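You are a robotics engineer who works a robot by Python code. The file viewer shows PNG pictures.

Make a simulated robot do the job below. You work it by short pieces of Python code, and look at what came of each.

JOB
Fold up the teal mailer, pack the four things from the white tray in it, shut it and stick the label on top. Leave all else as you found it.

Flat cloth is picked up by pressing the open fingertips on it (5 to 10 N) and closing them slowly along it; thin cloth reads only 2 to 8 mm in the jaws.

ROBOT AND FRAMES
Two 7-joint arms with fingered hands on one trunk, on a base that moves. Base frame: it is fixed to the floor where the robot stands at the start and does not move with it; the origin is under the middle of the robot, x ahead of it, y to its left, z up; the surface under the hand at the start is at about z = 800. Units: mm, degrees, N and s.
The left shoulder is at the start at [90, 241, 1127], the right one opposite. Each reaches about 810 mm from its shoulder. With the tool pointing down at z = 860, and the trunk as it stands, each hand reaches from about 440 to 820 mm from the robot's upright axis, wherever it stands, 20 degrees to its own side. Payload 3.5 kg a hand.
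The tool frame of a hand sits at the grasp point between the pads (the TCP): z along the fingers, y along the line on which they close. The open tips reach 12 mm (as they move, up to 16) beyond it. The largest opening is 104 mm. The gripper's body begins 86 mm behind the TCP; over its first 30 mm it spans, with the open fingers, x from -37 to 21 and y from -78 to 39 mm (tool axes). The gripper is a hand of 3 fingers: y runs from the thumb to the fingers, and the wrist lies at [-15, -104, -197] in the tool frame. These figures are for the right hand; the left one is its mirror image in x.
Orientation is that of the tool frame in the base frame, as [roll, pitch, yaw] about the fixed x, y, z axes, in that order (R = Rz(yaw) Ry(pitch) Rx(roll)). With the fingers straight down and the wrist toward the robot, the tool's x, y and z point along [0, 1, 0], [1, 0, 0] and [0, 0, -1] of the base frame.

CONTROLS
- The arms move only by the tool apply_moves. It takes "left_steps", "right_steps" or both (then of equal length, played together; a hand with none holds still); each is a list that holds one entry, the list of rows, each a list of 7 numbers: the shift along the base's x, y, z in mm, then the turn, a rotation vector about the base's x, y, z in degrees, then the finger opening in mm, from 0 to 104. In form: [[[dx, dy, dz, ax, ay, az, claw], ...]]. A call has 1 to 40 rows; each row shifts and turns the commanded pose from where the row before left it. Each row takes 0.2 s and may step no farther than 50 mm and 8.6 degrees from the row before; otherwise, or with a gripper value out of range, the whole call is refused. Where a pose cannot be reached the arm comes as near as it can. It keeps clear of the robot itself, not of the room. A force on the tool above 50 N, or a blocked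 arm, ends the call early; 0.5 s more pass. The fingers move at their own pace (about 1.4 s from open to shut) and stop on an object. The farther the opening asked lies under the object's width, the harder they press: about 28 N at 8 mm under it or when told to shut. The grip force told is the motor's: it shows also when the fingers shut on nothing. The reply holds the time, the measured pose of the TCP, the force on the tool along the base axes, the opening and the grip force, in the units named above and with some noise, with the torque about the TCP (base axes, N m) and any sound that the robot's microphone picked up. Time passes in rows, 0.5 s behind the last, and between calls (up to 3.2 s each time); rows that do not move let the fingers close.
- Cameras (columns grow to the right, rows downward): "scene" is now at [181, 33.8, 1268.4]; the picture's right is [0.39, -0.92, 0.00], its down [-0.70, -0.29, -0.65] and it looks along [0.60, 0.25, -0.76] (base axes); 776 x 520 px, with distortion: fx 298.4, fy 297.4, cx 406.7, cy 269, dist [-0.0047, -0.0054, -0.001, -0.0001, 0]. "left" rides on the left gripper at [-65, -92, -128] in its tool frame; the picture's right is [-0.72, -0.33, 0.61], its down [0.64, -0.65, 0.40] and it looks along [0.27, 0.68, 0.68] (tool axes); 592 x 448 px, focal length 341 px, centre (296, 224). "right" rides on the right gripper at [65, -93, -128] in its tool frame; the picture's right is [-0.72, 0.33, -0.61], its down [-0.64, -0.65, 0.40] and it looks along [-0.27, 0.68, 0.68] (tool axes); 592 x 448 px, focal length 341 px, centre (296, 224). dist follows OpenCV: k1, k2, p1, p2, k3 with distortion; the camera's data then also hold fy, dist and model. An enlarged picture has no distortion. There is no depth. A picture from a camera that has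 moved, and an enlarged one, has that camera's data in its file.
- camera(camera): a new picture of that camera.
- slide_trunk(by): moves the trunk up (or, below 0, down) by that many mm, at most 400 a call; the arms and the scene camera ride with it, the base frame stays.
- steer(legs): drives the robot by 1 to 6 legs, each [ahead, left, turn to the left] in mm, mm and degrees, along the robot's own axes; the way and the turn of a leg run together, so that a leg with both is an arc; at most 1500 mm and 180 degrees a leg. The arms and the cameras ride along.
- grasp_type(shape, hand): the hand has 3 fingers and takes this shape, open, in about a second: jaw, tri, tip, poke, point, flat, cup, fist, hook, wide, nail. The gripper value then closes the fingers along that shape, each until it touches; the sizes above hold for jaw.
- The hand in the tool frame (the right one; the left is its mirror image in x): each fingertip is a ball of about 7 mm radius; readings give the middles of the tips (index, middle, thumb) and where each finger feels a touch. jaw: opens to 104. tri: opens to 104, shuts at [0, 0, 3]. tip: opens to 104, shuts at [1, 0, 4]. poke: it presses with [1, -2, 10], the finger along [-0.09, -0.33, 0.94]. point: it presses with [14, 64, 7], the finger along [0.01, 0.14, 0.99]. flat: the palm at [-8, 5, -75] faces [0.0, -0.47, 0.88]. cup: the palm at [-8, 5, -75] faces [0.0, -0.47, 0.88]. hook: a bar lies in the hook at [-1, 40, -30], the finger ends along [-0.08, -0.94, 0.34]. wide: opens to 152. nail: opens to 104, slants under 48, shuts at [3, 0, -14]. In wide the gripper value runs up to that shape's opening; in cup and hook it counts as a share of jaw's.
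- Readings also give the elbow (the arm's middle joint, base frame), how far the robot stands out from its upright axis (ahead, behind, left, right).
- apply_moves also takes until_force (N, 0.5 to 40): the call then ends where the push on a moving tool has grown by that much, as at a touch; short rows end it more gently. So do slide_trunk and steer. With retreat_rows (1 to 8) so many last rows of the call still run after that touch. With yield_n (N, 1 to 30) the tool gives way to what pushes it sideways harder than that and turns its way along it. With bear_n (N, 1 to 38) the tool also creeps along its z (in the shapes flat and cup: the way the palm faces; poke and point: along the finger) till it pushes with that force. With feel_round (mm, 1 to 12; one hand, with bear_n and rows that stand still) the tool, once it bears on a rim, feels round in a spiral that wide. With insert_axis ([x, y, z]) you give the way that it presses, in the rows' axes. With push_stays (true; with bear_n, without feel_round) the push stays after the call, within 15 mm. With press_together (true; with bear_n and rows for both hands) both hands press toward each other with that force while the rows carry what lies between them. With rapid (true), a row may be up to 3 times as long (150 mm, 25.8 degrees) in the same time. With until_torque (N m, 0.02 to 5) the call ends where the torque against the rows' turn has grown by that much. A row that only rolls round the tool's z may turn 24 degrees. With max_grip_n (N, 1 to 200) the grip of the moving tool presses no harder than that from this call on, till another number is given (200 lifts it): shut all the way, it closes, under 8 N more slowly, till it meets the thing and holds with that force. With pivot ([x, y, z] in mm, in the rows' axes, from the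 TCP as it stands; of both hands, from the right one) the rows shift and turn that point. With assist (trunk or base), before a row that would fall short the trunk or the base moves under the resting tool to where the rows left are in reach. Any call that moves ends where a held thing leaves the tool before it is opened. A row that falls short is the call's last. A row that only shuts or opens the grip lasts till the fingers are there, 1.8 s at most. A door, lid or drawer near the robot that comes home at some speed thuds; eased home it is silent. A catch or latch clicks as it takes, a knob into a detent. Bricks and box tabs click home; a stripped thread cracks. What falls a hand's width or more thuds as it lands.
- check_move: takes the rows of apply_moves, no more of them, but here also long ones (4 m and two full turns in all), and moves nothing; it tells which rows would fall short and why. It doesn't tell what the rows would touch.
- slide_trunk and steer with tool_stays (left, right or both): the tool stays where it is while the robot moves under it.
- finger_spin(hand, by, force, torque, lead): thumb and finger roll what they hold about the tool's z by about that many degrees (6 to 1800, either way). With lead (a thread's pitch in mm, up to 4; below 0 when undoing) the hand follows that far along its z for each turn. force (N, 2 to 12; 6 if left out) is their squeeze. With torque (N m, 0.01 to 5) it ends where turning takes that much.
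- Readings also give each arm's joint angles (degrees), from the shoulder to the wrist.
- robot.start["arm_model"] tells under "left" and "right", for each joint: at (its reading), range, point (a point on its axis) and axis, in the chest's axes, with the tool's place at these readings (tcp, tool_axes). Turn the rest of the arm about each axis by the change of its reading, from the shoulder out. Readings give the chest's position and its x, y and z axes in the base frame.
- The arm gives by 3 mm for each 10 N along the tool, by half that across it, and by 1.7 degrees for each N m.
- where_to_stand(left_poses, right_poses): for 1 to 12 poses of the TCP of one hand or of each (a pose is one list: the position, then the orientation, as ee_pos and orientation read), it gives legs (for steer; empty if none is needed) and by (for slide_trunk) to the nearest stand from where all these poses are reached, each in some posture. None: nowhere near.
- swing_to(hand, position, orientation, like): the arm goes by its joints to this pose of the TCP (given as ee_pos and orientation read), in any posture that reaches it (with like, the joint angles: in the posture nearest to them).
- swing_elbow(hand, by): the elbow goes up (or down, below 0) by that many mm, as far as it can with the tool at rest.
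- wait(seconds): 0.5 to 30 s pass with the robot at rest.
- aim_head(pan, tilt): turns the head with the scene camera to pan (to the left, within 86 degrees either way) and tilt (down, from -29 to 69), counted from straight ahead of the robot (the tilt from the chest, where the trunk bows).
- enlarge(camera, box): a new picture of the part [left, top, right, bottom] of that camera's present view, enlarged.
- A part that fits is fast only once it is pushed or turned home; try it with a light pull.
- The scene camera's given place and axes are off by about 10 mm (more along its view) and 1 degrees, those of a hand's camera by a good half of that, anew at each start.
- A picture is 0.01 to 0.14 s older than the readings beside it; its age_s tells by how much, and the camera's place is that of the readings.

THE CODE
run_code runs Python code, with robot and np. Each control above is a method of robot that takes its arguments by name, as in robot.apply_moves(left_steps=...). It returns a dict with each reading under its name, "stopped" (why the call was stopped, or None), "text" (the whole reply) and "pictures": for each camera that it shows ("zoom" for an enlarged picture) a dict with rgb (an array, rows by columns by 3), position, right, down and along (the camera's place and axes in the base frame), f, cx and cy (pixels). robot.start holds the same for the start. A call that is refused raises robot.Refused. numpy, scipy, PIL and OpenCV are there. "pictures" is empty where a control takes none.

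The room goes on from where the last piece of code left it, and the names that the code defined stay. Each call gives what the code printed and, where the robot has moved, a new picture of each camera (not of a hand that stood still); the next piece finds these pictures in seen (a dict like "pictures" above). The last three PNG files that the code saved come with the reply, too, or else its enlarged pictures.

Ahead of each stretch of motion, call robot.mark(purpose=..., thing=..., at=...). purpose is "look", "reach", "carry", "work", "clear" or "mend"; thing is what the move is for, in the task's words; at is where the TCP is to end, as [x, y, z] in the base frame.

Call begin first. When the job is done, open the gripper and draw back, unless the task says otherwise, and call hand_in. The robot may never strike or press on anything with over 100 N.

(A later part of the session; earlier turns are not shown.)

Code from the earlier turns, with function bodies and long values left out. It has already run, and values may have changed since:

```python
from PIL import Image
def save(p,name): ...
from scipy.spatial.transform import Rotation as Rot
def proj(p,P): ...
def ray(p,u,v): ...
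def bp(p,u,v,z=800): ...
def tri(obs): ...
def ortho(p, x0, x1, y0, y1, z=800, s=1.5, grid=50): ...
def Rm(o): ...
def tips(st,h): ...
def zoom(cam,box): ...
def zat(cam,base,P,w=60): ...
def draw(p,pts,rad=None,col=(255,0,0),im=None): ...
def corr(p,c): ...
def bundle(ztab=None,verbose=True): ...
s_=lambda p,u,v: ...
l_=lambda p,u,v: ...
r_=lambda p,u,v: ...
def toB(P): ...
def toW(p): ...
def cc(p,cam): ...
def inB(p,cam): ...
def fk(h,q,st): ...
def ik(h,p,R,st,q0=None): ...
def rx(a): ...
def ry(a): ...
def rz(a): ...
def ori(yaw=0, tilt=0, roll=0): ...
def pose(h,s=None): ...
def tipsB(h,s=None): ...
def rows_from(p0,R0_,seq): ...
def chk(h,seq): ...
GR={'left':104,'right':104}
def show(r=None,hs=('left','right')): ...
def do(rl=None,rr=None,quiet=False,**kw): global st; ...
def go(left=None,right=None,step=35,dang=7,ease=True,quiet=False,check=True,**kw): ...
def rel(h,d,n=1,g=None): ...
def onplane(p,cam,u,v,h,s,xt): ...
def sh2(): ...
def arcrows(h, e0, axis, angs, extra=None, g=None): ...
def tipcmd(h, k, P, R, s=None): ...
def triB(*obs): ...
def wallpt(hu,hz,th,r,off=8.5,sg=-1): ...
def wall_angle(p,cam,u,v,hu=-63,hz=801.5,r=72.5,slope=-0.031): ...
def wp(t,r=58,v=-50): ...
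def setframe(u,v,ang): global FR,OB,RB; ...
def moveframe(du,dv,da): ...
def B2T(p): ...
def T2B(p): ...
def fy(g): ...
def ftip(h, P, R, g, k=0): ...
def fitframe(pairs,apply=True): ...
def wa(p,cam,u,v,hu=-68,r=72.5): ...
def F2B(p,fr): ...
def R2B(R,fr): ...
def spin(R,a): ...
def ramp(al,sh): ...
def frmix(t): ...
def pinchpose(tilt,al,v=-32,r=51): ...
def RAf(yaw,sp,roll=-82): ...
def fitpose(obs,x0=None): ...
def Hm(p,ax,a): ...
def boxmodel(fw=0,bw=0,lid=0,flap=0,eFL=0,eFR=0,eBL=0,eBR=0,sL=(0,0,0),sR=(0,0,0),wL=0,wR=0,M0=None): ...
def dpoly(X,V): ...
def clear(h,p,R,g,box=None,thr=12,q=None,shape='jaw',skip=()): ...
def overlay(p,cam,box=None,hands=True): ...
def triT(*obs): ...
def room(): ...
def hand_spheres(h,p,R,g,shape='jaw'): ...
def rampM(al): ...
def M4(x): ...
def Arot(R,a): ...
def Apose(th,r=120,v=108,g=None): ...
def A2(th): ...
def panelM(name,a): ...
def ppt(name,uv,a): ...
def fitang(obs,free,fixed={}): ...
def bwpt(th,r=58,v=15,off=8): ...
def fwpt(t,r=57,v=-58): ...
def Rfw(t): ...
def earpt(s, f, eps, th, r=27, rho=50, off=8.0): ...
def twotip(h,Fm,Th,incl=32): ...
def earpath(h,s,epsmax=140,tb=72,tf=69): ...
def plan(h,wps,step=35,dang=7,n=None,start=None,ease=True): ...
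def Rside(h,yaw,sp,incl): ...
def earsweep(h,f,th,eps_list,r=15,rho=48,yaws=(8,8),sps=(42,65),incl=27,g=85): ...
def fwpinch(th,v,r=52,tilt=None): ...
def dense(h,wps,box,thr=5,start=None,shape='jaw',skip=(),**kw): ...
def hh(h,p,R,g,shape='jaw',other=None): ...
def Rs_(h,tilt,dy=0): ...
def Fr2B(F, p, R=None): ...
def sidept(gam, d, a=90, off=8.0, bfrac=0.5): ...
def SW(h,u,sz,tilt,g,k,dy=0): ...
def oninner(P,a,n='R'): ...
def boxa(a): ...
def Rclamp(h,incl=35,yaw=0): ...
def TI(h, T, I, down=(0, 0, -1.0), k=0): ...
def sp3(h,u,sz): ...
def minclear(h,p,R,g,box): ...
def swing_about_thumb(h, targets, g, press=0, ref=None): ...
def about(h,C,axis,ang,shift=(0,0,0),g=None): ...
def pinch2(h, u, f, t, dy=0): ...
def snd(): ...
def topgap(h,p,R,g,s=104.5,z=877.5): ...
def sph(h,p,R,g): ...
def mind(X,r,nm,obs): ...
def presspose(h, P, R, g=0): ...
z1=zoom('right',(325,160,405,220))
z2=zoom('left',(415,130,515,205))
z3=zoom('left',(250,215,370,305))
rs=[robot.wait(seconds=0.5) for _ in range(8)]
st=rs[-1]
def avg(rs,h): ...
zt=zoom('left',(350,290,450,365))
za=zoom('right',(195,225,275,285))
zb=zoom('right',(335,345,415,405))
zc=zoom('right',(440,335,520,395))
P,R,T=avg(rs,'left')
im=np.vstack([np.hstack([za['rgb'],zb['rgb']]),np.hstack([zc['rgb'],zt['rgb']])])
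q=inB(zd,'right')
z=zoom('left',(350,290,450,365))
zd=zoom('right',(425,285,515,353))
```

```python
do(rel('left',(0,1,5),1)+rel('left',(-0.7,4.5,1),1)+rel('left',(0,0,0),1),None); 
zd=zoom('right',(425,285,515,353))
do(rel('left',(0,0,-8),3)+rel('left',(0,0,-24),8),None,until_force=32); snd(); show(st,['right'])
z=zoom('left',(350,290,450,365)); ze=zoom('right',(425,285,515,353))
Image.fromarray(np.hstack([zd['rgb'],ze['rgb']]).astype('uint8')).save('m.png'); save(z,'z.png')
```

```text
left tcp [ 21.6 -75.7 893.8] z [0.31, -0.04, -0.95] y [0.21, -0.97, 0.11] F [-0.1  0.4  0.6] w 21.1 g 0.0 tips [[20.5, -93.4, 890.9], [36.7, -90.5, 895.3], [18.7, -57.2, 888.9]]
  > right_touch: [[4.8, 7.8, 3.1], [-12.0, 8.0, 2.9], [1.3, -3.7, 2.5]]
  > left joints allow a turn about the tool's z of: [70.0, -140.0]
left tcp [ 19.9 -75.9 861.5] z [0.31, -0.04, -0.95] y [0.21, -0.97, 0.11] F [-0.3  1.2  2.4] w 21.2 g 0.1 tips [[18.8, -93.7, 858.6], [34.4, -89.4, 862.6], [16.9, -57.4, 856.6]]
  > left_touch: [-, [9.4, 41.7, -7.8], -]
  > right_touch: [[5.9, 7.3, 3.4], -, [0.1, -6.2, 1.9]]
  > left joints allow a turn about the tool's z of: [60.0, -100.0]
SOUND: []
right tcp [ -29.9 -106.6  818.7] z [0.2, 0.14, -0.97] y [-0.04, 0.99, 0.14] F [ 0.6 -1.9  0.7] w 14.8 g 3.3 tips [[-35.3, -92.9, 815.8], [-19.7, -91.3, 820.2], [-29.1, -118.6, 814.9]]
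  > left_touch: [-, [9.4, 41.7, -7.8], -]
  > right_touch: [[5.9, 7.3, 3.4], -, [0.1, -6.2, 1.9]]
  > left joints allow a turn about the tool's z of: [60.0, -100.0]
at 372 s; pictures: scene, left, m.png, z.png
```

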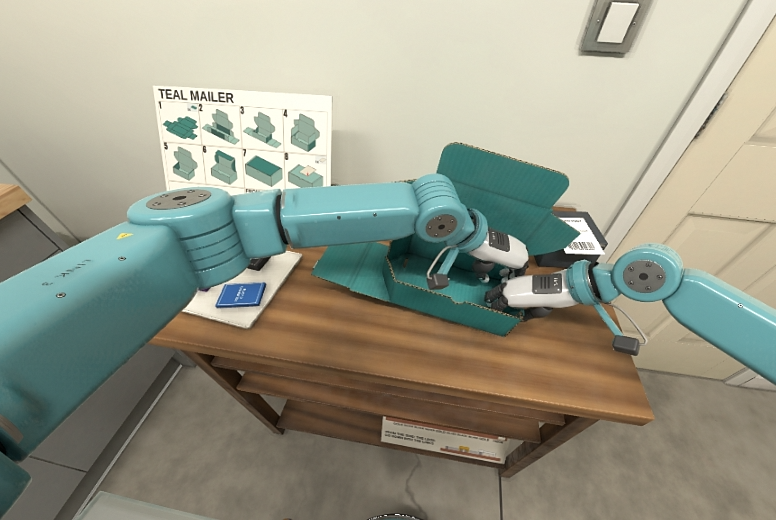

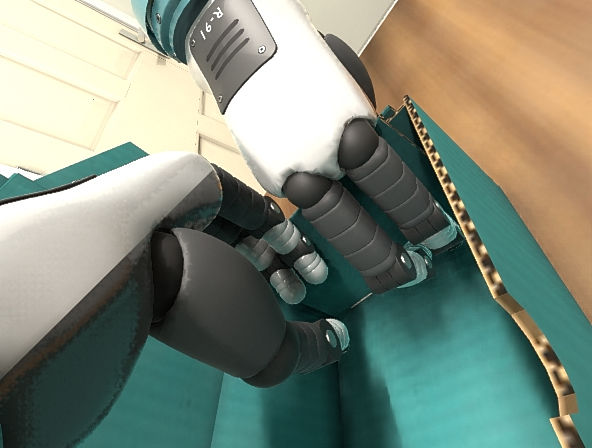

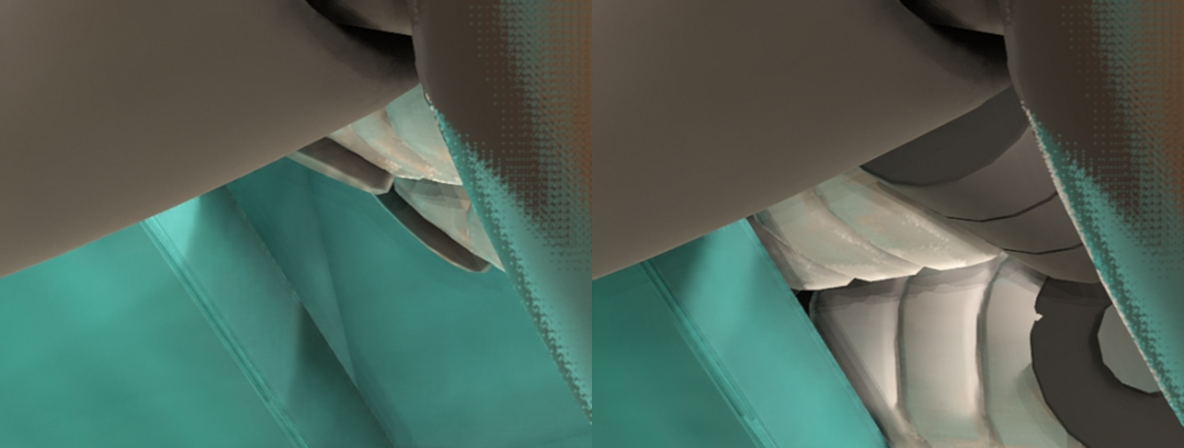

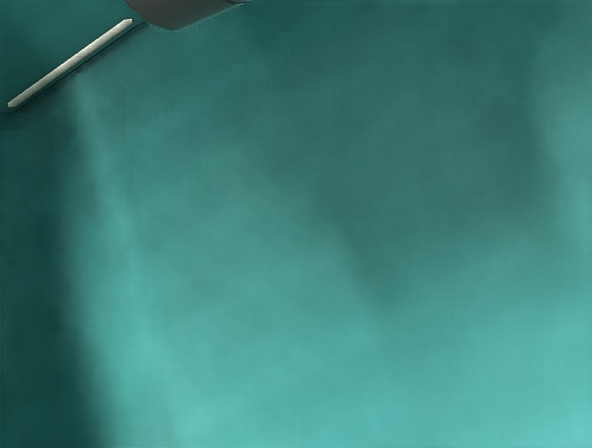

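```python
robot.mark(purpose='mend',thing='teal mailer: let the tipped box settle',at=[float(x) for x in toW(np.array([20,-68,910]))])
do(rel('left',(0,4,24),4)+rel('left',(0,4,24),3),None); snd(); show(st,['right'])
```

```text
left tcp [ 17.7 -67.  908.3] z [0.31, -0.04, -0.95] y [0.21, -0.97, 0.11] F [ 0.4  1.  -0.4] w 20.9 g 0.0 tips [[16.7, -84.8, 905.4], [32.4, -81.2, 909.7], [14.8, -48.5, 903.4]]
  > right_touch: [[7.3, 8.4, 3.0], -, [-1.6, -4.8, 2.2]]
  > left joints allow a turn about the tool's z of: [70.0, -140.0]
SOUND: []
right tcp [ -30.6 -106.4  818.4] z [0.2, 0.14, -0.97] y [-0.04, 0.99, 0.14] F [-0.2  0.9  0.6] w 14.5 g 2.7 tips [[-36.4, -91.6, 815.3], [-20.4, -91.1, 819.9], [-29.8, -118.4, 814.6]]
  > right_touch: [[7.3, 8.4, 3.0], -, [-1.6, -4.8, 2.2]]
  > left joints allow a turn about the tool's z of: [70.0, -140.0]
at 374 s; pictures: scene, left
```

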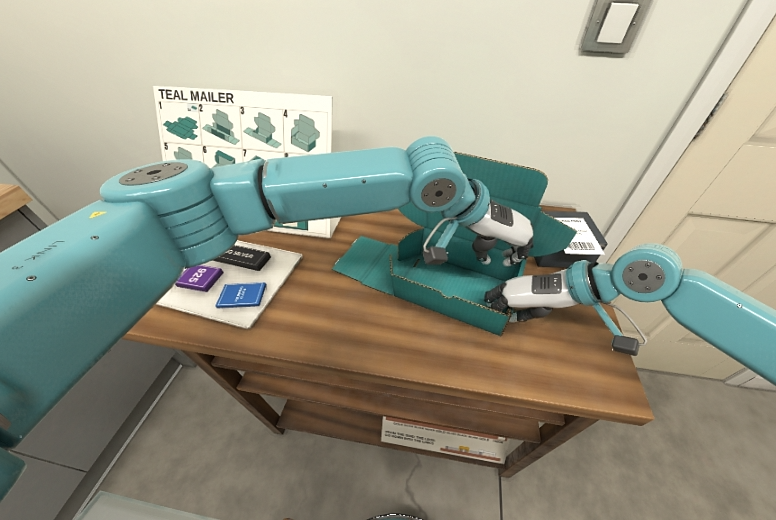

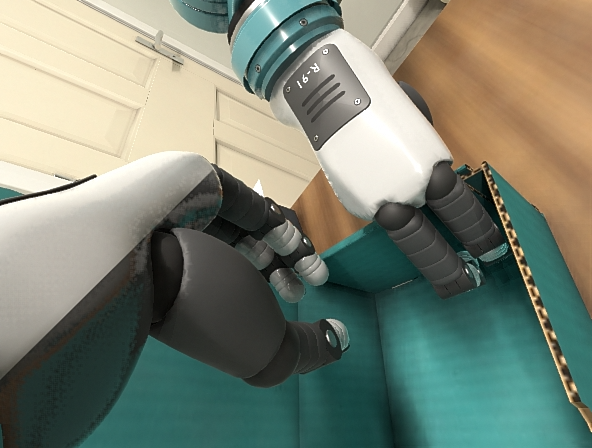

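```python
Rp=robot.camera(camera='right')['pictures']['right']; save(Rp,'r.png')
zs=zoom('scene',(320,130,600,342)); save(zs,'zs.png')
zl=zoom('left',(300,150,540,332)); save(zl,'zl.png')
```

```text
at 374 s; pictures: r.png, zs.png, zl.png
```

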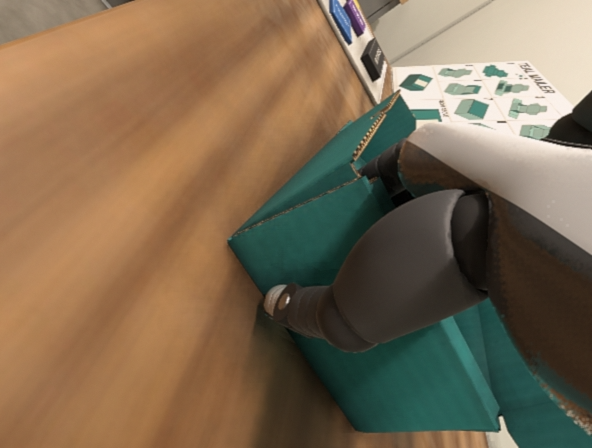

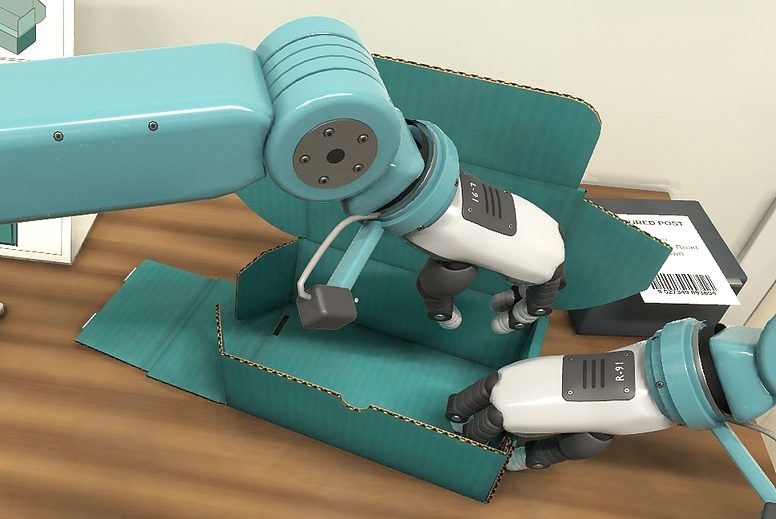

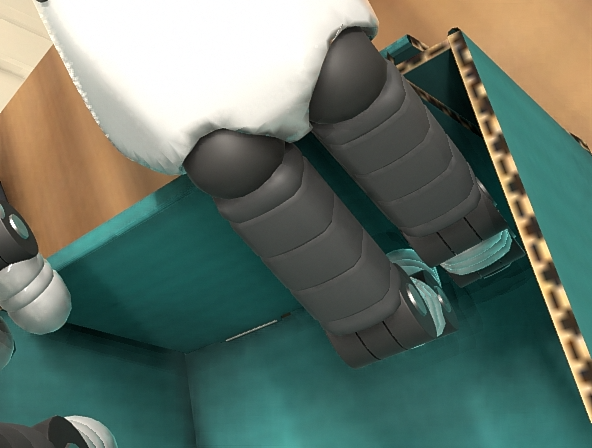

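```python
za=zoom('right',(200,210,280,270)); zb=zoom('right',(330,388,410,448)); zc=zoom('right',(450,388,530,448)); zd=zoom('right',(330,150,410,210))
im=np.vstack([np.hstack([za['rgb'],zb['rgb']]),np.hstack([zc['rgb'],zd['rgb']])]); Image.fromarray(im.astype('uint8')).save('m.png')
a=fitang([('base',(-68,-108.3),('right',Rp,229,242)),('sideR',(68,-182),('right',Rp,499,432)),('base',(64,-108.3),('right',Rp,356,430)),('front',(-140,-106),('left',zl,455,33)),('sideR',(-68,-182),('left',zl,412,38)),
 ('base',(-68,-106),('scene',zs,487,503)),('front',(-140,106),('scene',zs,220,353)),('base',(-68,106),('scene',zs,226,403)),('innerL',(-60.5,260),('scene',zs,76,341)),('innerL',(60.5,260),('scene',zs,146,260))],dict(yaw=-8,du=10,dv=0,sR=90,fw=81),dict(tR=55))
```

```text
{'yaw': -10.1, 'du': 23.6, 'dv': -8.9, 'sR': 88.6, 'fw': 83.8} res [0.6 0.8 0.6 1.1 0.7 1.2 1.4 2.6 0.5 0.1]
at 374 s; pictures: m.png
```

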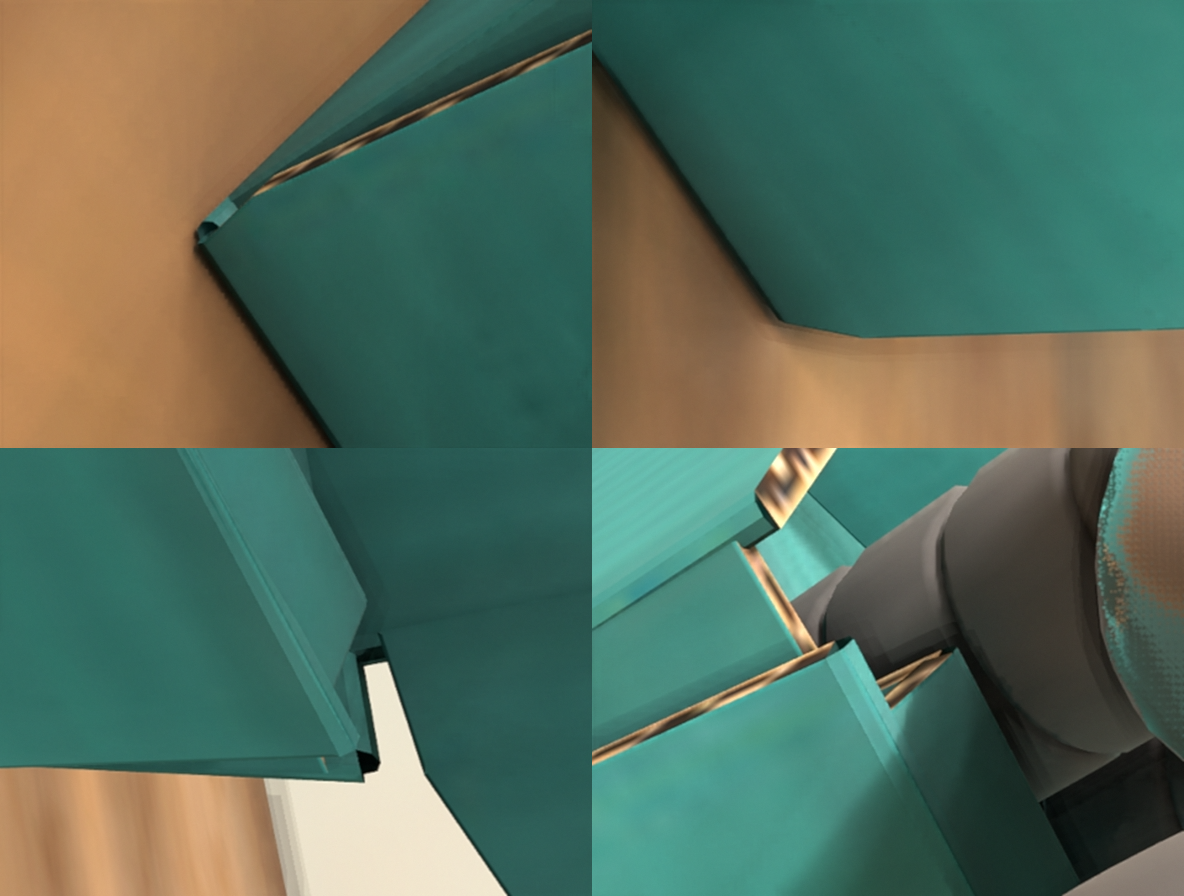

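```python
a=fitang([('base',(-68,-108.3),('right',za,198,240)),('sideR',(68,-182),('right',zc,352,303)),('stripR',(64,-188),('right',zc,365,152)),('stripR',(-64,-188),('right',zd,360,203)),('sideR',(-68,-182),('right',zd,252,197)),('base',(64,-108.3),('right',zb,188,321)),
 ('front',(-140,-106),('left',zl,455,33)),('sideR',(-68,-182),('left',zl,412,38)),('back',(140,-106),('right',zc,368,313)),
 ('base',(-68,-106),('scene',zs,487,503)),('front',(-140,106),('scene',zs,220,353)),('base',(-68,106),('scene',zs,226,403)),('innerL',(-60.5,260),('scene',zs,76,341)),('innerL',(60.5,260),('scene',zs,146,260))],dict(yaw=-8,du=10,dv=0,sR=90,fw=81,bw=83,tR=55))
moveframe(a['du'],a['dv'],a['yaw']); show()
bx=boxa(dict(fw=a['fw'],bw=a['bw'],sR=a['sR'],tR=a['tR'],iR=268-a['sR']-a['tR'],lid=18,eFL=65,eBL=60,wL=11))
print(bx['stripR'])
def pokeP(h,C,R):
    sx=1 if h=='right' else -1
    return np.array(C,float)-R@(np.array([1*sx,-2,10])-7*np.array([-0.09*sx,-0.33,0.94]))
for yaw,tilt,roll in [(-80,28,10),(-80,28,17),(-70,28,10),(-80,22,5),(-90,28,10)]:
  for u in (5,15):
    R=ori(yaw,tilt,roll); P=pokeP('left',(u,-104,885),R)
    rows=plan('left',[(P,R,0)]); t=robot.check_move(left_steps=[rows])['text']
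    print(yaw,tilt,roll,u,(R@np.array([0.09,-0.33,0.94])).round(2),hh('left',P,R,0),clear('left',P,R,0,bx,14),t[:60])
```

```text
{'yaw': -10.2, 'du': 23.2, 'dv': -9.0, 'sR': 90.7, 'fw': 84.1, 'bw': 86.7, 'tR': 52.7} res [0.2 0.7 1.9 1.5 1.2 1.1 1.  2.4 2.3 1.2 1.6 2.8 0.4 0.2]
frame [ -5.1 -37.  -15.7]
left tcp [  4.9 -58.1 908.3] z [0.31, 0.01, -0.95] y [0.38, -0.92, 0.11] F [ 0.3  1.  -0.4] w 20.9 g 0.0 tips [[7.0, -75.7, 905.4], [21.9, -69.4, 909.7], [-1.3, -40.4, 903.4]]
right tcp [ -35.7 -105.4  818.4] z [0.17, 0.17, -0.97] y [-0.21, 0.97, 0.14] F [-0.3  0.8  0.6] w 14.5 g 2.7 tips [[-44.0, -91.9, 815.3], [-28.3, -88.5, 819.9], [-32.8, -117.0, 814.6]]
  > right_touch: [[7.3, 8.4, 3.0], -, [-1.6, -4.8, 2.2]]
  > left joints allow a turn about the tool's z of: [70.0, -140.0]
[[ -64.  -107.4  874.7]
 [  64.  -107.4  874.7]
 [  64.  -102.6  878.3]
 [ -64.  -102.6  878.3]]
-80 28 10 5 [ 0.3 -0.1 -1. ] (10, 'idx2', 'palm1') {'sideR:idx0': 5, 'sideR:mid0': 7, 'sideR:thumb0': 5, 'stripR:idx0': 5, 'stripR:mid0': 4, 'stripR:thumb0': -1, 'innerR:idx0': 5, 'innerR:mid0': 4, 'innerR:thumb0': -1} every row is in reach
left fingertips at the last pose, as n
-80 28 10 15 [ 0.3 -0.1 -1. ] (19, 'idx2', 'palm1') {'eBR:mid0': 13, 'eBR:thumb0': 13, 'sideR:idx0': 5, 'sideR:mid0': 7, 'sideR:thumb0': 5, 'stripR:idx0': 5, 'stripR:mid0': 4, 'stripR:thumb0': -1, 'innerR:idx0': 5, 'innerR:mid0': 4, 'innerR:thumb0': -1} every row is in reach
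left fingertips at the last pose, as n
-80 28 17 5 [ 0.4 -0.1 -0.9] (4, 'idx2', 'palm1') {'sideR:idx0': 5, 'sideR:mid0': 8, 'sideR:thumb0': 5, 'stripR:idx0': 4, 'stripR:mid0': 5, 'stripR:thumb0': -1, 'innerR:idx0': 4, 'innerR:mid0': 5, 'innerR:thumb0': -1} every row is in reach
left fingertips at the last pose, as n
-80 28 17 15 [ 0.4 -0.1 -0.9] (13, 'idx2', 'palm1') {'eBR:thumb0': 13, 'sideR:idx0': 5, 'sideR:mid0': 8, 'sideR:thumb0': 5, 'stripR:idx0': 4, 'stripR:mid0': 5, 'stripR:thumb0': -1, 'innerR:idx0': 4, 'innerR:mid0': 5, 'innerR:thumb0': -1} every row is in reach
left fingertips at the last pose, as n
-70 28 10 5 [ 0.3 -0.  -1. ] (11, 'idx2', 'palm1') {'sideR:idx0': 6, 'sideR:mid0': 7, 'sideR:thumb0': 5, 'stripR:idx0': 5, 'stripR:mid0': 4, 'stripR:thumb0': -1, 'innerR:idx0': 5, 'innerR:mid0': 4, 'innerR:thumb0': -1} every row is in reach
left fingertips at the last pose, as n
-70 28 10 15 [ 0.3 -0.  -1. ] (20, 'idx2', 'palm1') {'eBR:mid0': 13, 'eBR:thumb0': 14, 'wingR:mid2': 12, 'sideR:idx0': 6, 'sideR:mid0': 7, 'sideR:thumb0': 5, 'stripR:idx0': 5, 'stripR:mid0': 4, 'stripR:thumb0': -1, 'innerR:idx0': 5, 'innerR:mid0': 4, 'innerR:thumb0': -1} every row is in reach
left fingertips at the last pose, as n
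-80 22 5 5 [ 0.2 -0.  -1. ] (12, 'idx2', 'palm1') {'flap:palm3': 5, 'sideR:idx0': 5, 'sideR:mid0': 5, 'sideR:thumb0': 6, 'stripR:idx0': 4, 'stripR:mid0': 3, 'stripR:thumb0': 0, 'innerR:idx0': 4, 'innerR:mid0': 3, 'innerR:thumb0': 0} every row is in reach
left fingertips at the last pose, as n
-80 22 5 15 [ 0.2 -0.  -1. ] (21, 'idx2', 'palm1') {'lid:mid3': 9, 'lid:palm3': 7, 'flap:palm3': -5, 'eBR:mid0': 11, 'eBR:thumb0': 14, 'wingR:mid3': 9, 'wingR:palm0': 10, 'sideR:idx0': 5, 'sideR:mid0': 5, 'sideR:thumb0': 6, 'stripR:idx0': 4, 'stripR:mid0': 3, 'stripR:thumb0': 0, 'innerR:idx0': 4, 'innerR:mid0': 3, 'innerR:thumb0': 0} every row is in reach
left fingertips at the last pose, as n
-90 28 10 5 [ 0.2 -0.1 -1. ] (7, 'idx2', 'palm1') {'lid:palm3': 4, 'flap:palm4': 0, 'wingL:palm4': 13, 'sideR:idx0': 5, 'sideR:mid0': 7, 'sideR:thumb0': 5, 'stripR:idx0': 4, 'stripR:mid0': 5, 'stripR:thumb0': -1, 'innerR:idx0': 4, 'innerR:mid0': 5, 'innerR:thumb0': -1} every row is in reach
left fingertips at the last pose, as n
-90 28 10 15 [ 0.2 -0.1 -1. ] (17, 'idx2', 'palm1') {'lid:palm3': -6, 'flap:palm4': -10, 'wingL:palm4': 5, 'eBR:mid0': 13, 'eBR:thumb0': 13, 'sideR:idx0': 5, 'sideR:mid0': 7, 'sideR:thumb0': 5, 'stripR:idx0': 4, 'stripR:mid0': 5, 'stripR:thumb0': -1, 'innerR:idx0': 4, 'innerR:mid0': 5, 'innerR:thumb0': -1} every row is in reach
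left fingertips at the last pose, as n
at 374 s; pictures: scene
```

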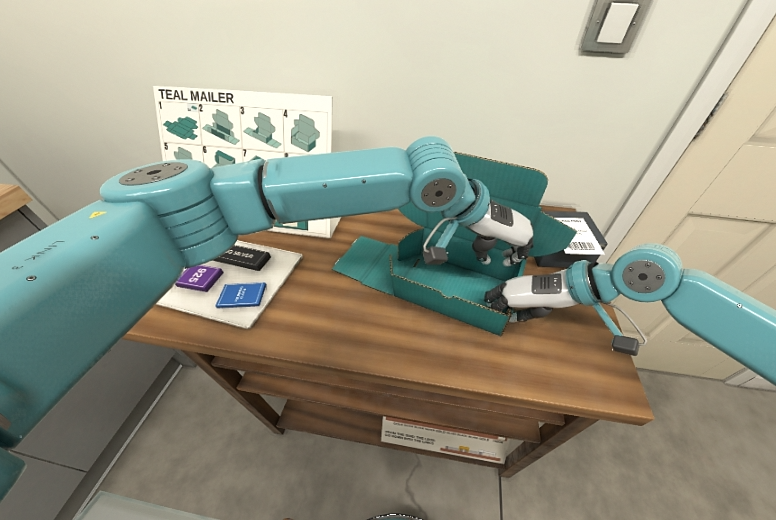

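```python
Rl_p=ori(-75,30,11); C=np.array([14,-102.5,893.]); Pl=pokeP('left',C,Rl_p)
robot.mark(purpose='reach',thing='teal mailer: top of the right inner wall',at=[float(x) for x in toW(Pl)])
st=robot.grasp_type(shape='poke',hand='left'); GR['left']=st['left_grip_width']; show(st,['left'])
pr,Rq=pose('right'); Rq2=rz(-12)@Rq
go(left=[(Pl+[0,8,10],Rl_p,0),(Pl,Rl_p,0)],right=[(pr+[1.5,0,0.5],Rq2,9)],step=20,dang=6)
zd=zoom('right',(400,270,540,376)); save(zd,'z1.png'); z=zoom('left',(250,215,430,351)); save(z,'z2.png')
```

```text
left tcp [  4.9 -58.2 908.1] z [0.31, 0.01, -0.95] y [0.38, -0.92, 0.11] F [ 0.   0.8 -0.1] w 0.0 g 0.0 tips [[1.4, -56.7, 905.2], [-2.7, -51.4, 951.9], [-18.5, -68.7, 939.2]]
  > right_touch: [[7.5, 6.7, 2.4], -, [-1.5, -4.1, 4.2]]
left tcp [  17.6 -100.4  895.1] z [0.31, -0.42, -0.85] y [0.22, -0.84, 0.5] F [0.8 0.6 0.3] w 0.0 g 0.0 tips [[15.5, -103.2, 892.1], [10.2, -73.7, 934.6], [-1.3, -82.5, 927.3]]
right tcp [ -35.3 -104.6  821.3] z [0.2, 0.13, -0.97] y [-0.01, 0.99, 0.13] F [ 0.3 -0.3 -0.5] w 13.1 g 4.0 tips [[-40.9, -91.0, 818.5], [-23.7, -91.0, 822.7], [-34.6, -115.5, 817.0]]
  > right_touch: [[6.3, 6.3, 3.0], [-11.5, 8.1, 3.8], [0.4, -5.0, 2.9]]
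  > left joints allow a turn about the tool's z of: [50.0, -10.0]
  > right joints allow a turn about the tool's z of: [140.0, -70.0]
at 378 s; pictures: scene, right, left, z1.png, z2.png
```

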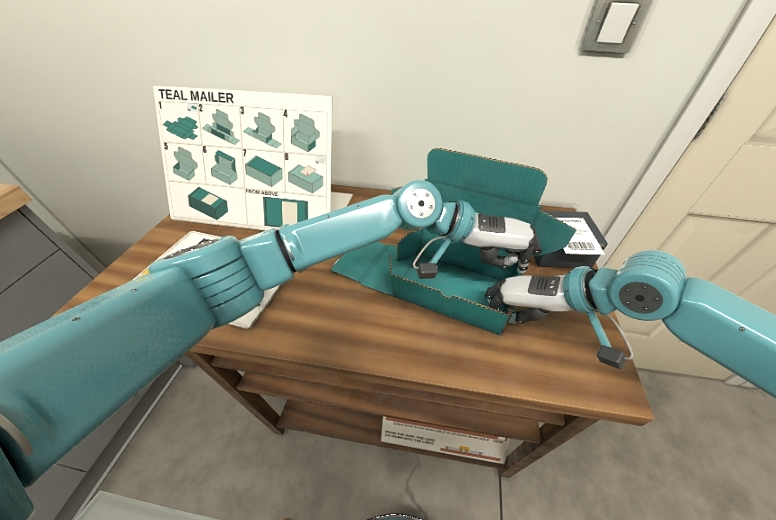

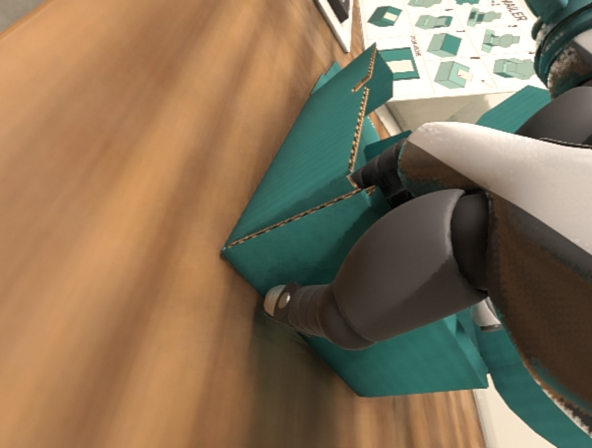

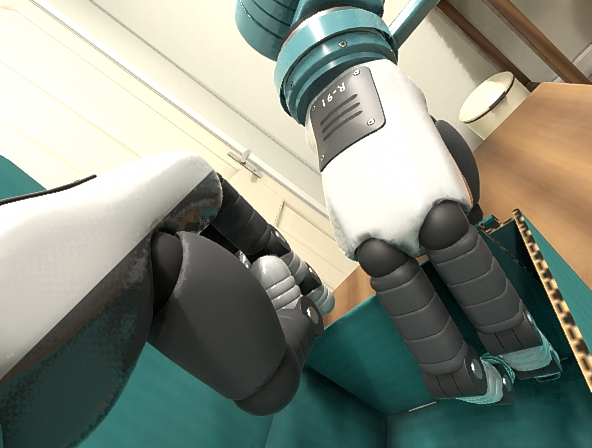

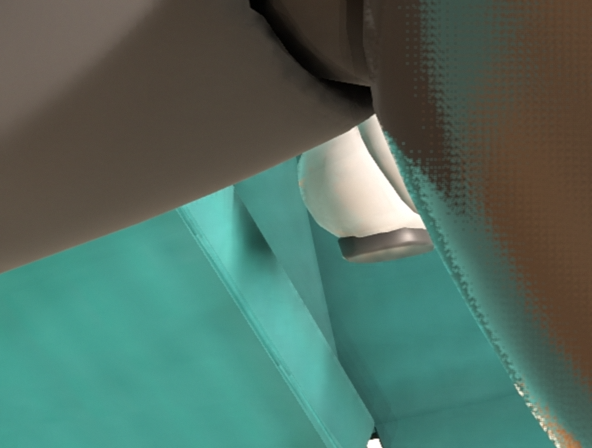

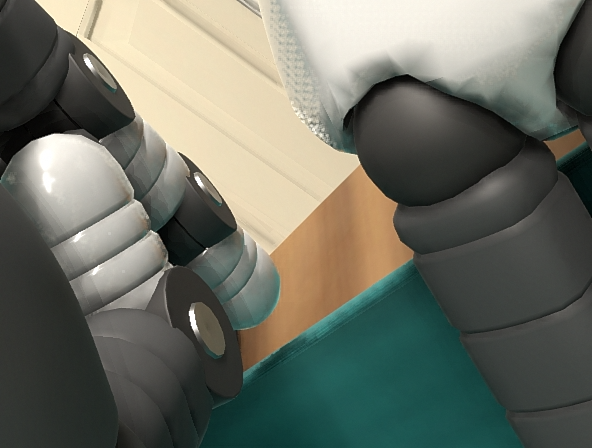

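```python
def plane(cam,p,a,b):
    q=inB(p,cam); d1=ray(q,*a); d2=ray(q,*b)
    d1=d1[1] if isinstance(d1,tuple) else d1; d2=d2[1] if isinstance(d2,tuple) else d2
    n=np.cross(d1,d2); n/=np.linalg.norm(n); return n,n@q['position']
def lineat(pl1,pl2,u):
    A=np.array([pl1[0][1:],pl2[0][1:]]); b=np.array([pl1[1]-pl1[0][0]*u,pl2[1]-pl2[0][0]*u]); return np.r_[u,np.linalg.solve(A,b)]
p1=plane('right',zd,(234,187),(372,420)); p2=plane('left',z,(262,372),(418,268))
print(lineat(p1,p2,14), triB(('right',zd,356,182),('left',z,240,287)))
```

```text
[  14.  -100.4  879.9] (array([  16. , -102.2,  892.5]), [0.6, 0.6])
at 378 s; pictures: none, as the robot has not moved
```

```python
robot.mark(purpose='work',thing='teal mailer: press the right inner wall top down',at=[float(x) for x in toW(Pl+[0,1,-12])])
do(rel('left',(0,1,-5),2)+rel('left',(0,0,-15),5),None,until_force=20); snd(); show(st,['right'])
zd=zoom('right',(400,270,540,376)); save(zd,'z1.png'); z=zoom('left',(370,365,470,440)); save(z,'z2.png')
```

```text
left tcp [ 17.3 -99.2 883. ] z [0.31, -0.43, -0.85] y [0.22, -0.83, 0.51] F [-3.   0.1 11.3] w 0.0 g 0.1 tips [[17.6, -104.2, 880.9], [9.9, -72.2, 922.3], [-1.7, -81.0, 915.0]]
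  > left_touch: [[-1.8, -0.9, 6.3], -, -]
  > right_touch: [[6.0, 5.9, 2.8], -, [1.1, -3.3, 2.7]]
  > left joints allow a turn about the tool's z of: [50.0, -10.0]
SOUND: []
right tcp [ -35.1 -104.7  821.3] z [0.21, 0.13, -0.97] y [-0.01, 0.99, 0.13] F [-0.3 -0.1 -1. ] w 11.8 g 2.7 tips [[-39.5, -92.6, 817.9], [-23.5, -91.1, 822.7], [-35.1, -115.9, 816.2]]
  > left_touch: [[-1.8, -0.9, 6.3], -, -]
  > right_touch: [[6.0, 5.9, 2.8], -, [1.1, -3.3, 2.7]]
  > left joints allow a turn about the tool's z of: [50.0, -10.0]
at 379 s; pictures: scene, left, z1.png, z2.png
```

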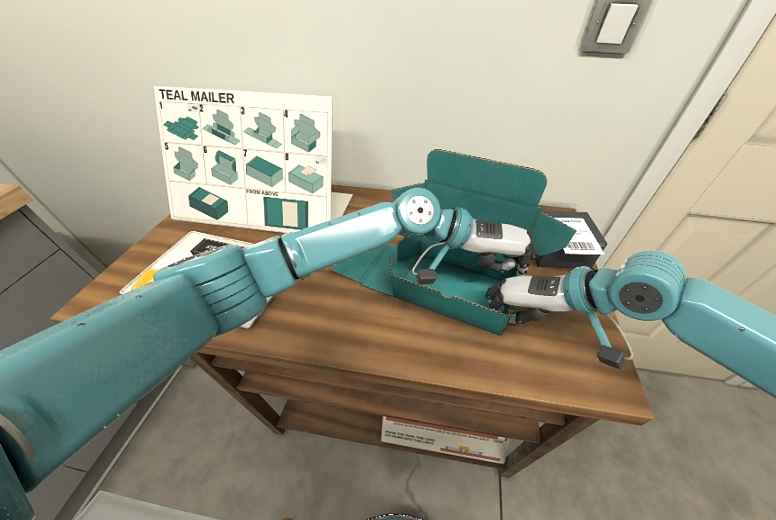

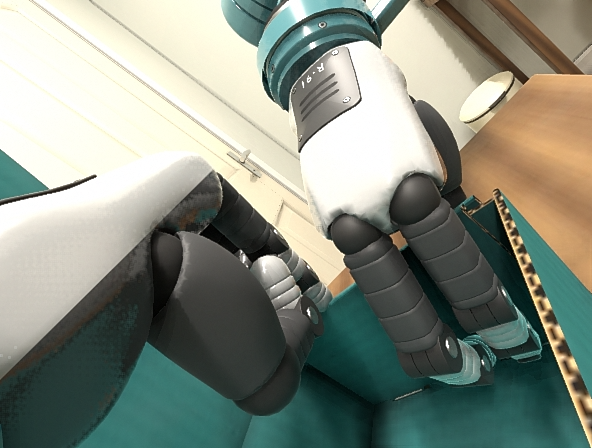

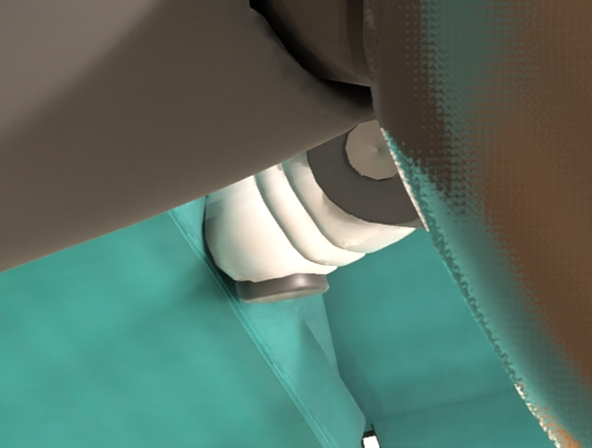

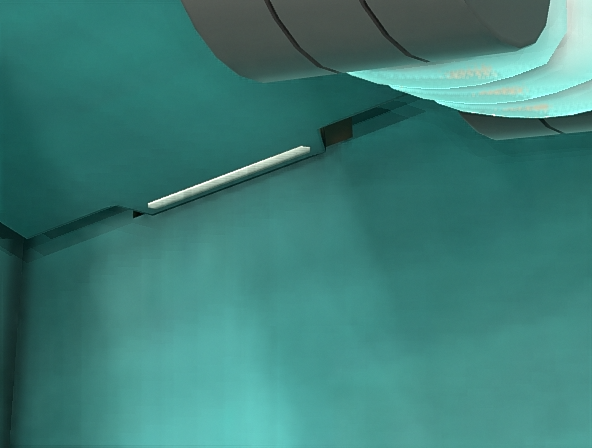

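```python
do(rel('left',(-1,3,-21),7),None,until_force=20); snd(); show(st,['right'])
zd=zoom('right',(400,270,540,376)); save(zd,'z1.png'); z=zoom('left',(370,365,470,440)); save(z,'z2.png')
```

```text
left tcp [ 16.8 -98.  856.4] z [0.31, -0.42, -0.85] y [0.22, -0.84, 0.5] F [ 1.1 -3.9  3.1] w 0.0 g 0.1 tips [[15.3, -98.1, 853.5], [9.5, -71.4, 895.9], [-2.1, -80.1, 888.7]]
  > left_touch: [[-3.6, 0.4, -20.8], -, -]
  > right_touch: [[3.9, 5.5, 3.5], [-13.4, 12.5, 4.1], [2.1, -4.4, 3.2]]
  > left joints allow a turn about the tool's z of: [50.0, -10.0]
SOUND: []
right tcp [ -35.7 -104.7  821.4] z [0.21, 0.14, -0.97] y [-0.01, 0.99, 0.14] F [-2.6  3.3  0.9] w 11.0 g 3.5 tips [[-41.6, -93.3, 818.3], [-23.5, -88.6, 821.1], [-34.3, -114.0, 816.8]]
  > left_touch: [[-3.6, 0.4, -20.8], -, -]
  > right_touch: [[3.9, 5.5, 3.5], [-13.4, 12.5, 4.1], [2.1, -4.4, 3.2]]
  > left joints allow a turn about the tool's z of: [50.0, -10.0]
at 381 s; pictures: scene, left, z1.png, z2.png
```

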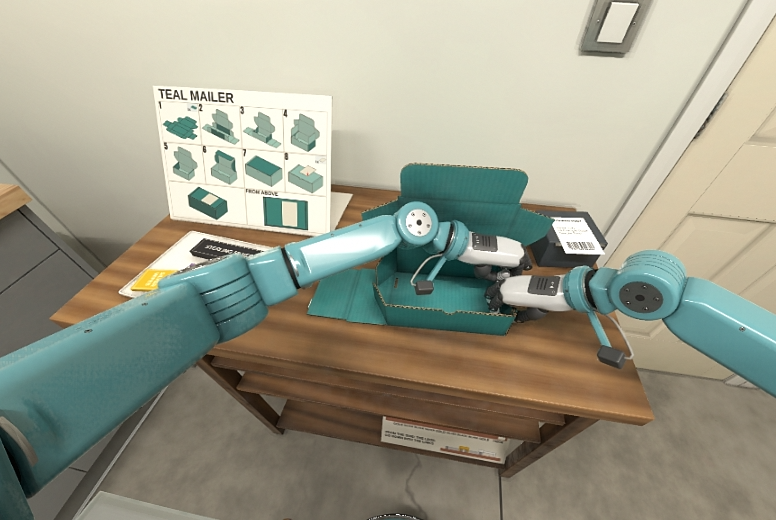

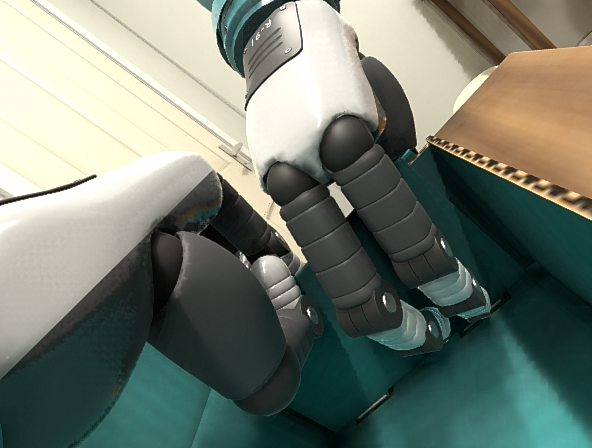

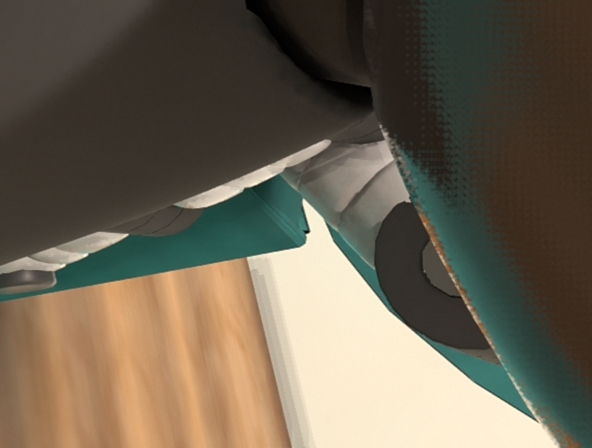

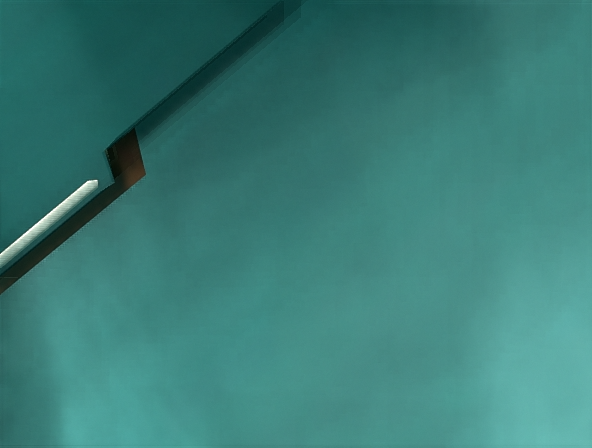

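```python
Rp=robot.camera(camera='right')['pictures']['right']; save(Rp,'r.png')
zs=zoom('scene',(290,140,590,360)); save(zs,'zs.png')
Lp=seen['left']
```

```text
at 381 s; pictures: r.png, zs.png
```

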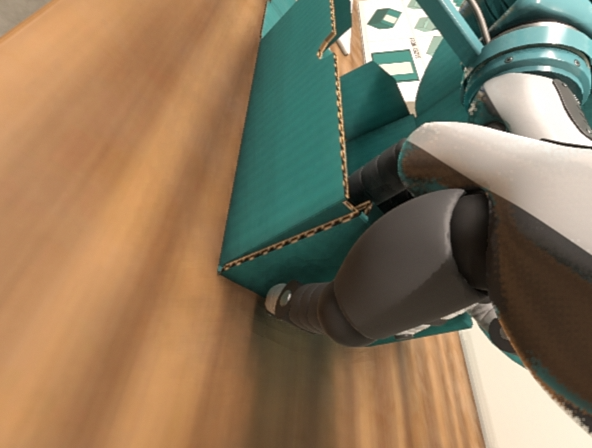

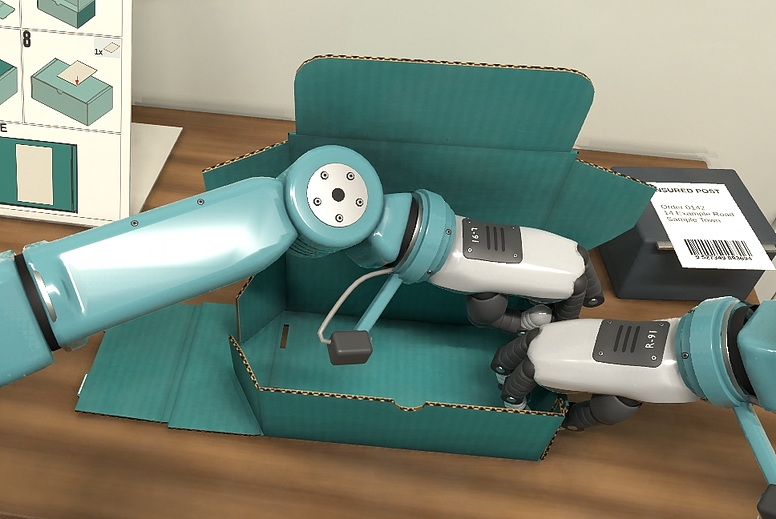

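```python
a=fitang([('base',(-68,-108.3),('right',Rp,219,269)),('sideR',(68,-182),('right',Rp,471,327)),('sideR',(-68,-182),('right',Rp,361,209)),('front',(-140,-106),('right',Rp,346,203)),
 ('base',(-68,-106),('scene',zs,542,460)),('front',(-140,106),('scene',zs,258,388)),('base',(-68,106),('scene',zs,263,435)),('innerL',(-60.5,260),('scene',zs,76,410)),('lid',(269,-98),('scene',zs,577,151)),('lid',(269,98),('scene',zs,289,134))],dict(yaw=18,du=-30,dv=0,sR=90,fw=81,lid=18),dict(tR=55,bw=86))
print(a)
```

```text
{'yaw': 19.1, 'du': -35.2, 'dv': 10.4, 'sR': 90.5, 'fw': 84.4, 'lid': 13.7} res [1.  1.2 1.2 0.2 3.1 0.2 0.4 1.2 1.1 0.9]
{'yaw': 19.1, 'du': -35.2, 'dv': 10.4, 'sR': 90.5, 'fw': 84.4, 'lid': 13.7}
at 381 s; pictures: none, as the robot has not moved
```

```python
moveframe(a['du'],a['dv'],a['yaw']); show()
pl,Rl=pose('left'); pr,Rq=pose('right'); Rq2=ry(-12)@Rs_('right',8)
Rf=ori(-80,18,12); Pf=np.array([18,-103,912.])-Rf@np.array([-6,10,-27.])
print(Pf, hh('left',pl+[2,-4,55],Rl,0,other=(pr,Rq2,10)), np.degrees(Rot.from_matrix(Rq2@Rq.T).as_rotvec()))
robot.mark(purpose='mend',thing='teal mailer: left finger off the wall, back above the ridge',at=[float(x) for x in toW(pl+[2,-4,55])])
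go(left=[(pl+[1,-6,8],Rl,0),(pl+[3,-6,35],Rl,0),(pl+[4,5,58],Rf,0)],right=[(pr+[0,0,0],rz(16)@Rq,9)],step=15,dang=5)
st=robot.grasp_type(shape='fist',hand='left'); show(st)
```

```text
frame [-36.1 -17.4   3.4]
left tcp [  13.7 -119.4  856.4] z [0.16, -0.5, -0.85] y [-0.07, -0.87, 0.5] F [-0.2 -4.1  3.1] w 0.0 g 0.1 tips [[12.2, -119.0, 853.5], [15.4, -91.9, 895.9], [1.7, -96.4, 888.7]]
right tcp [ -38.2 -108.6  821.4] z [0.24, 0.06, -0.97] y [0.31, 0.94, 0.14] F [-1.4  3.9  0.9] w 11.0 g 3.5 tips [[-40.0, -95.9, 818.3], [-21.4, -97.4, 821.1], [-39.9, -117.8, 816.8]]
  > left_touch: [[-3.6, 0.4, -20.8], -, -]
  > right_touch: [[3.9, 5.5, 3.5], [-13.4, 12.5, 4.1], [2.1, -4.4, 3.2]]
  > left joints allow a turn about the tool's z of: [50.0, -10.0]
[ 29.  -99.3 885. ] (22, 'idx2', 'palm1') [-0.1 -0.2 20.2]
left tcp [  18.4 -113.8  913.3] z [0.26, -0.26, -0.93] y [0.17, -0.93, 0.31] F [-0.5 -0.1  0.2] w 0.0 g 0.1 tips [[15.4, -112.8, 910.3], [14.1, -95.1, 957.6], [1.8, -99.9, 948.3]]
right tcp [ -39.3 -109.   822.1] z [0.22, 0.13, -0.97] y [0.05, 0.99, 0.14] F [-1.4 -0.5 -0.2] w 10.8 g 3.1 tips [[-44.5, -97.6, 818.4], [-26.9, -96.8, 822.4], [-42.1, -118.4, 817.7]]
  > right_touch: [[4.4, 6.5, 2.6], [-11.7, 7.0, 3.6], [2.1, -4.0, 3.2]]
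  > left joints allow a turn about the tool's z of: [70.0, -130.0]
  > right joints allow a turn about the tool's z of: [150.0, -50.0]
left tcp [  17.4 -112.9  913.9] z [0.26, -0.26, -0.93] y [0.17, -0.94, 0.31] F [-0.2  0.1  0. ] w 0.0 g 0.1 tips [[-3.2, -94.0, 963.3], [12.6, -89.1, 961.8], [-4.7, -132.3, 934.6]]
right tcp [ -39.3 -109.2  822.2] z [0.22, 0.12, -0.97] y [0.05, 0.99, 0.14] F [ 0.  -0.2  0.6] w 8.6 g 3.1 tips [[-42.9, -97.6, 819.2], [-27.5, -98.2, 822.0], [-40.1, -118.5, 817.2]]
  > right_touch: [[5.2, 5.1, 2.8], [-12.2, 6.2, 3.2], [0.8, -4.1, 4.0]]
at 385 s; pictures: scene, right, left
```

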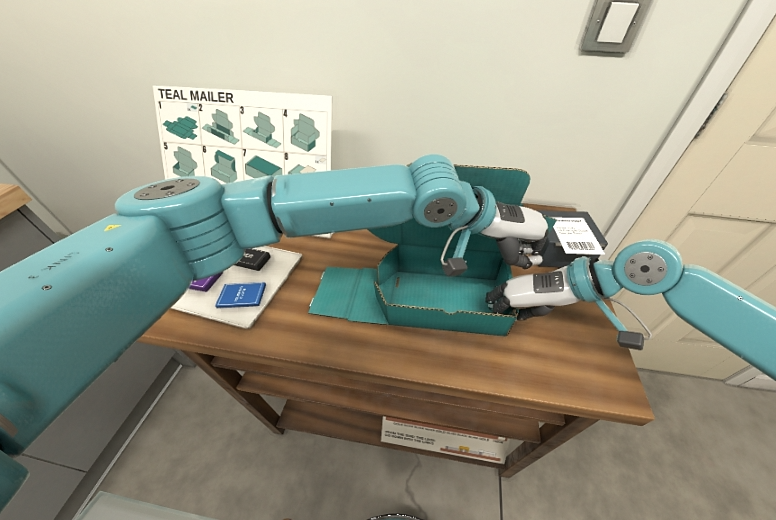

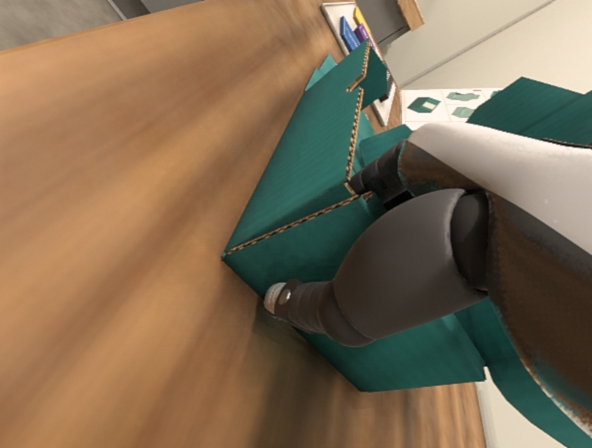

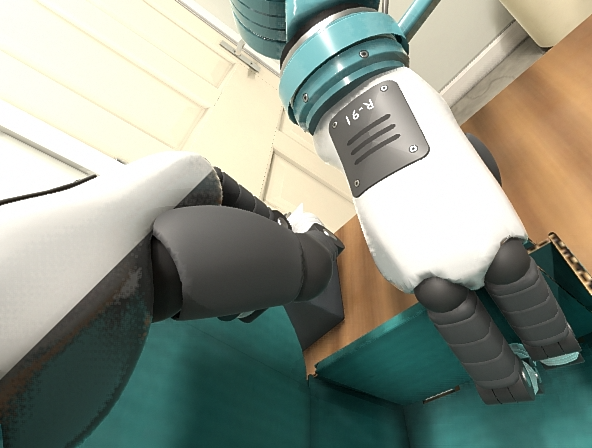

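```python
zs=zoom('scene',(470,200,590,290)); save(zs,'zs.png')
zl=zoom('left',(200,170,400,322)); save(zl,'zl.png')
zt=zoom('left',(395,360,495,436)); save(zt,'zt.png')
print(st['left_fingertips'] if 'left_fingertips' in st else '')
print(proj(inB(zs,'scene'),tipsB('left')),proj(inB(zl,'left'),tipsB('left')))
```

```text
[[-5.3, -5.8, -56.2], [10.6, -8.2, -52.0], [-21.5, 20.9, -19.9]]
[[314.9 254.6]
 [286.7 219.1]
 [426.  345. ]] [[123.8 308.9]
 [ 68.4 406.3]
 [320.8 194.1]]
at 385 s; pictures: zs.png, zl.png, zt.png
```

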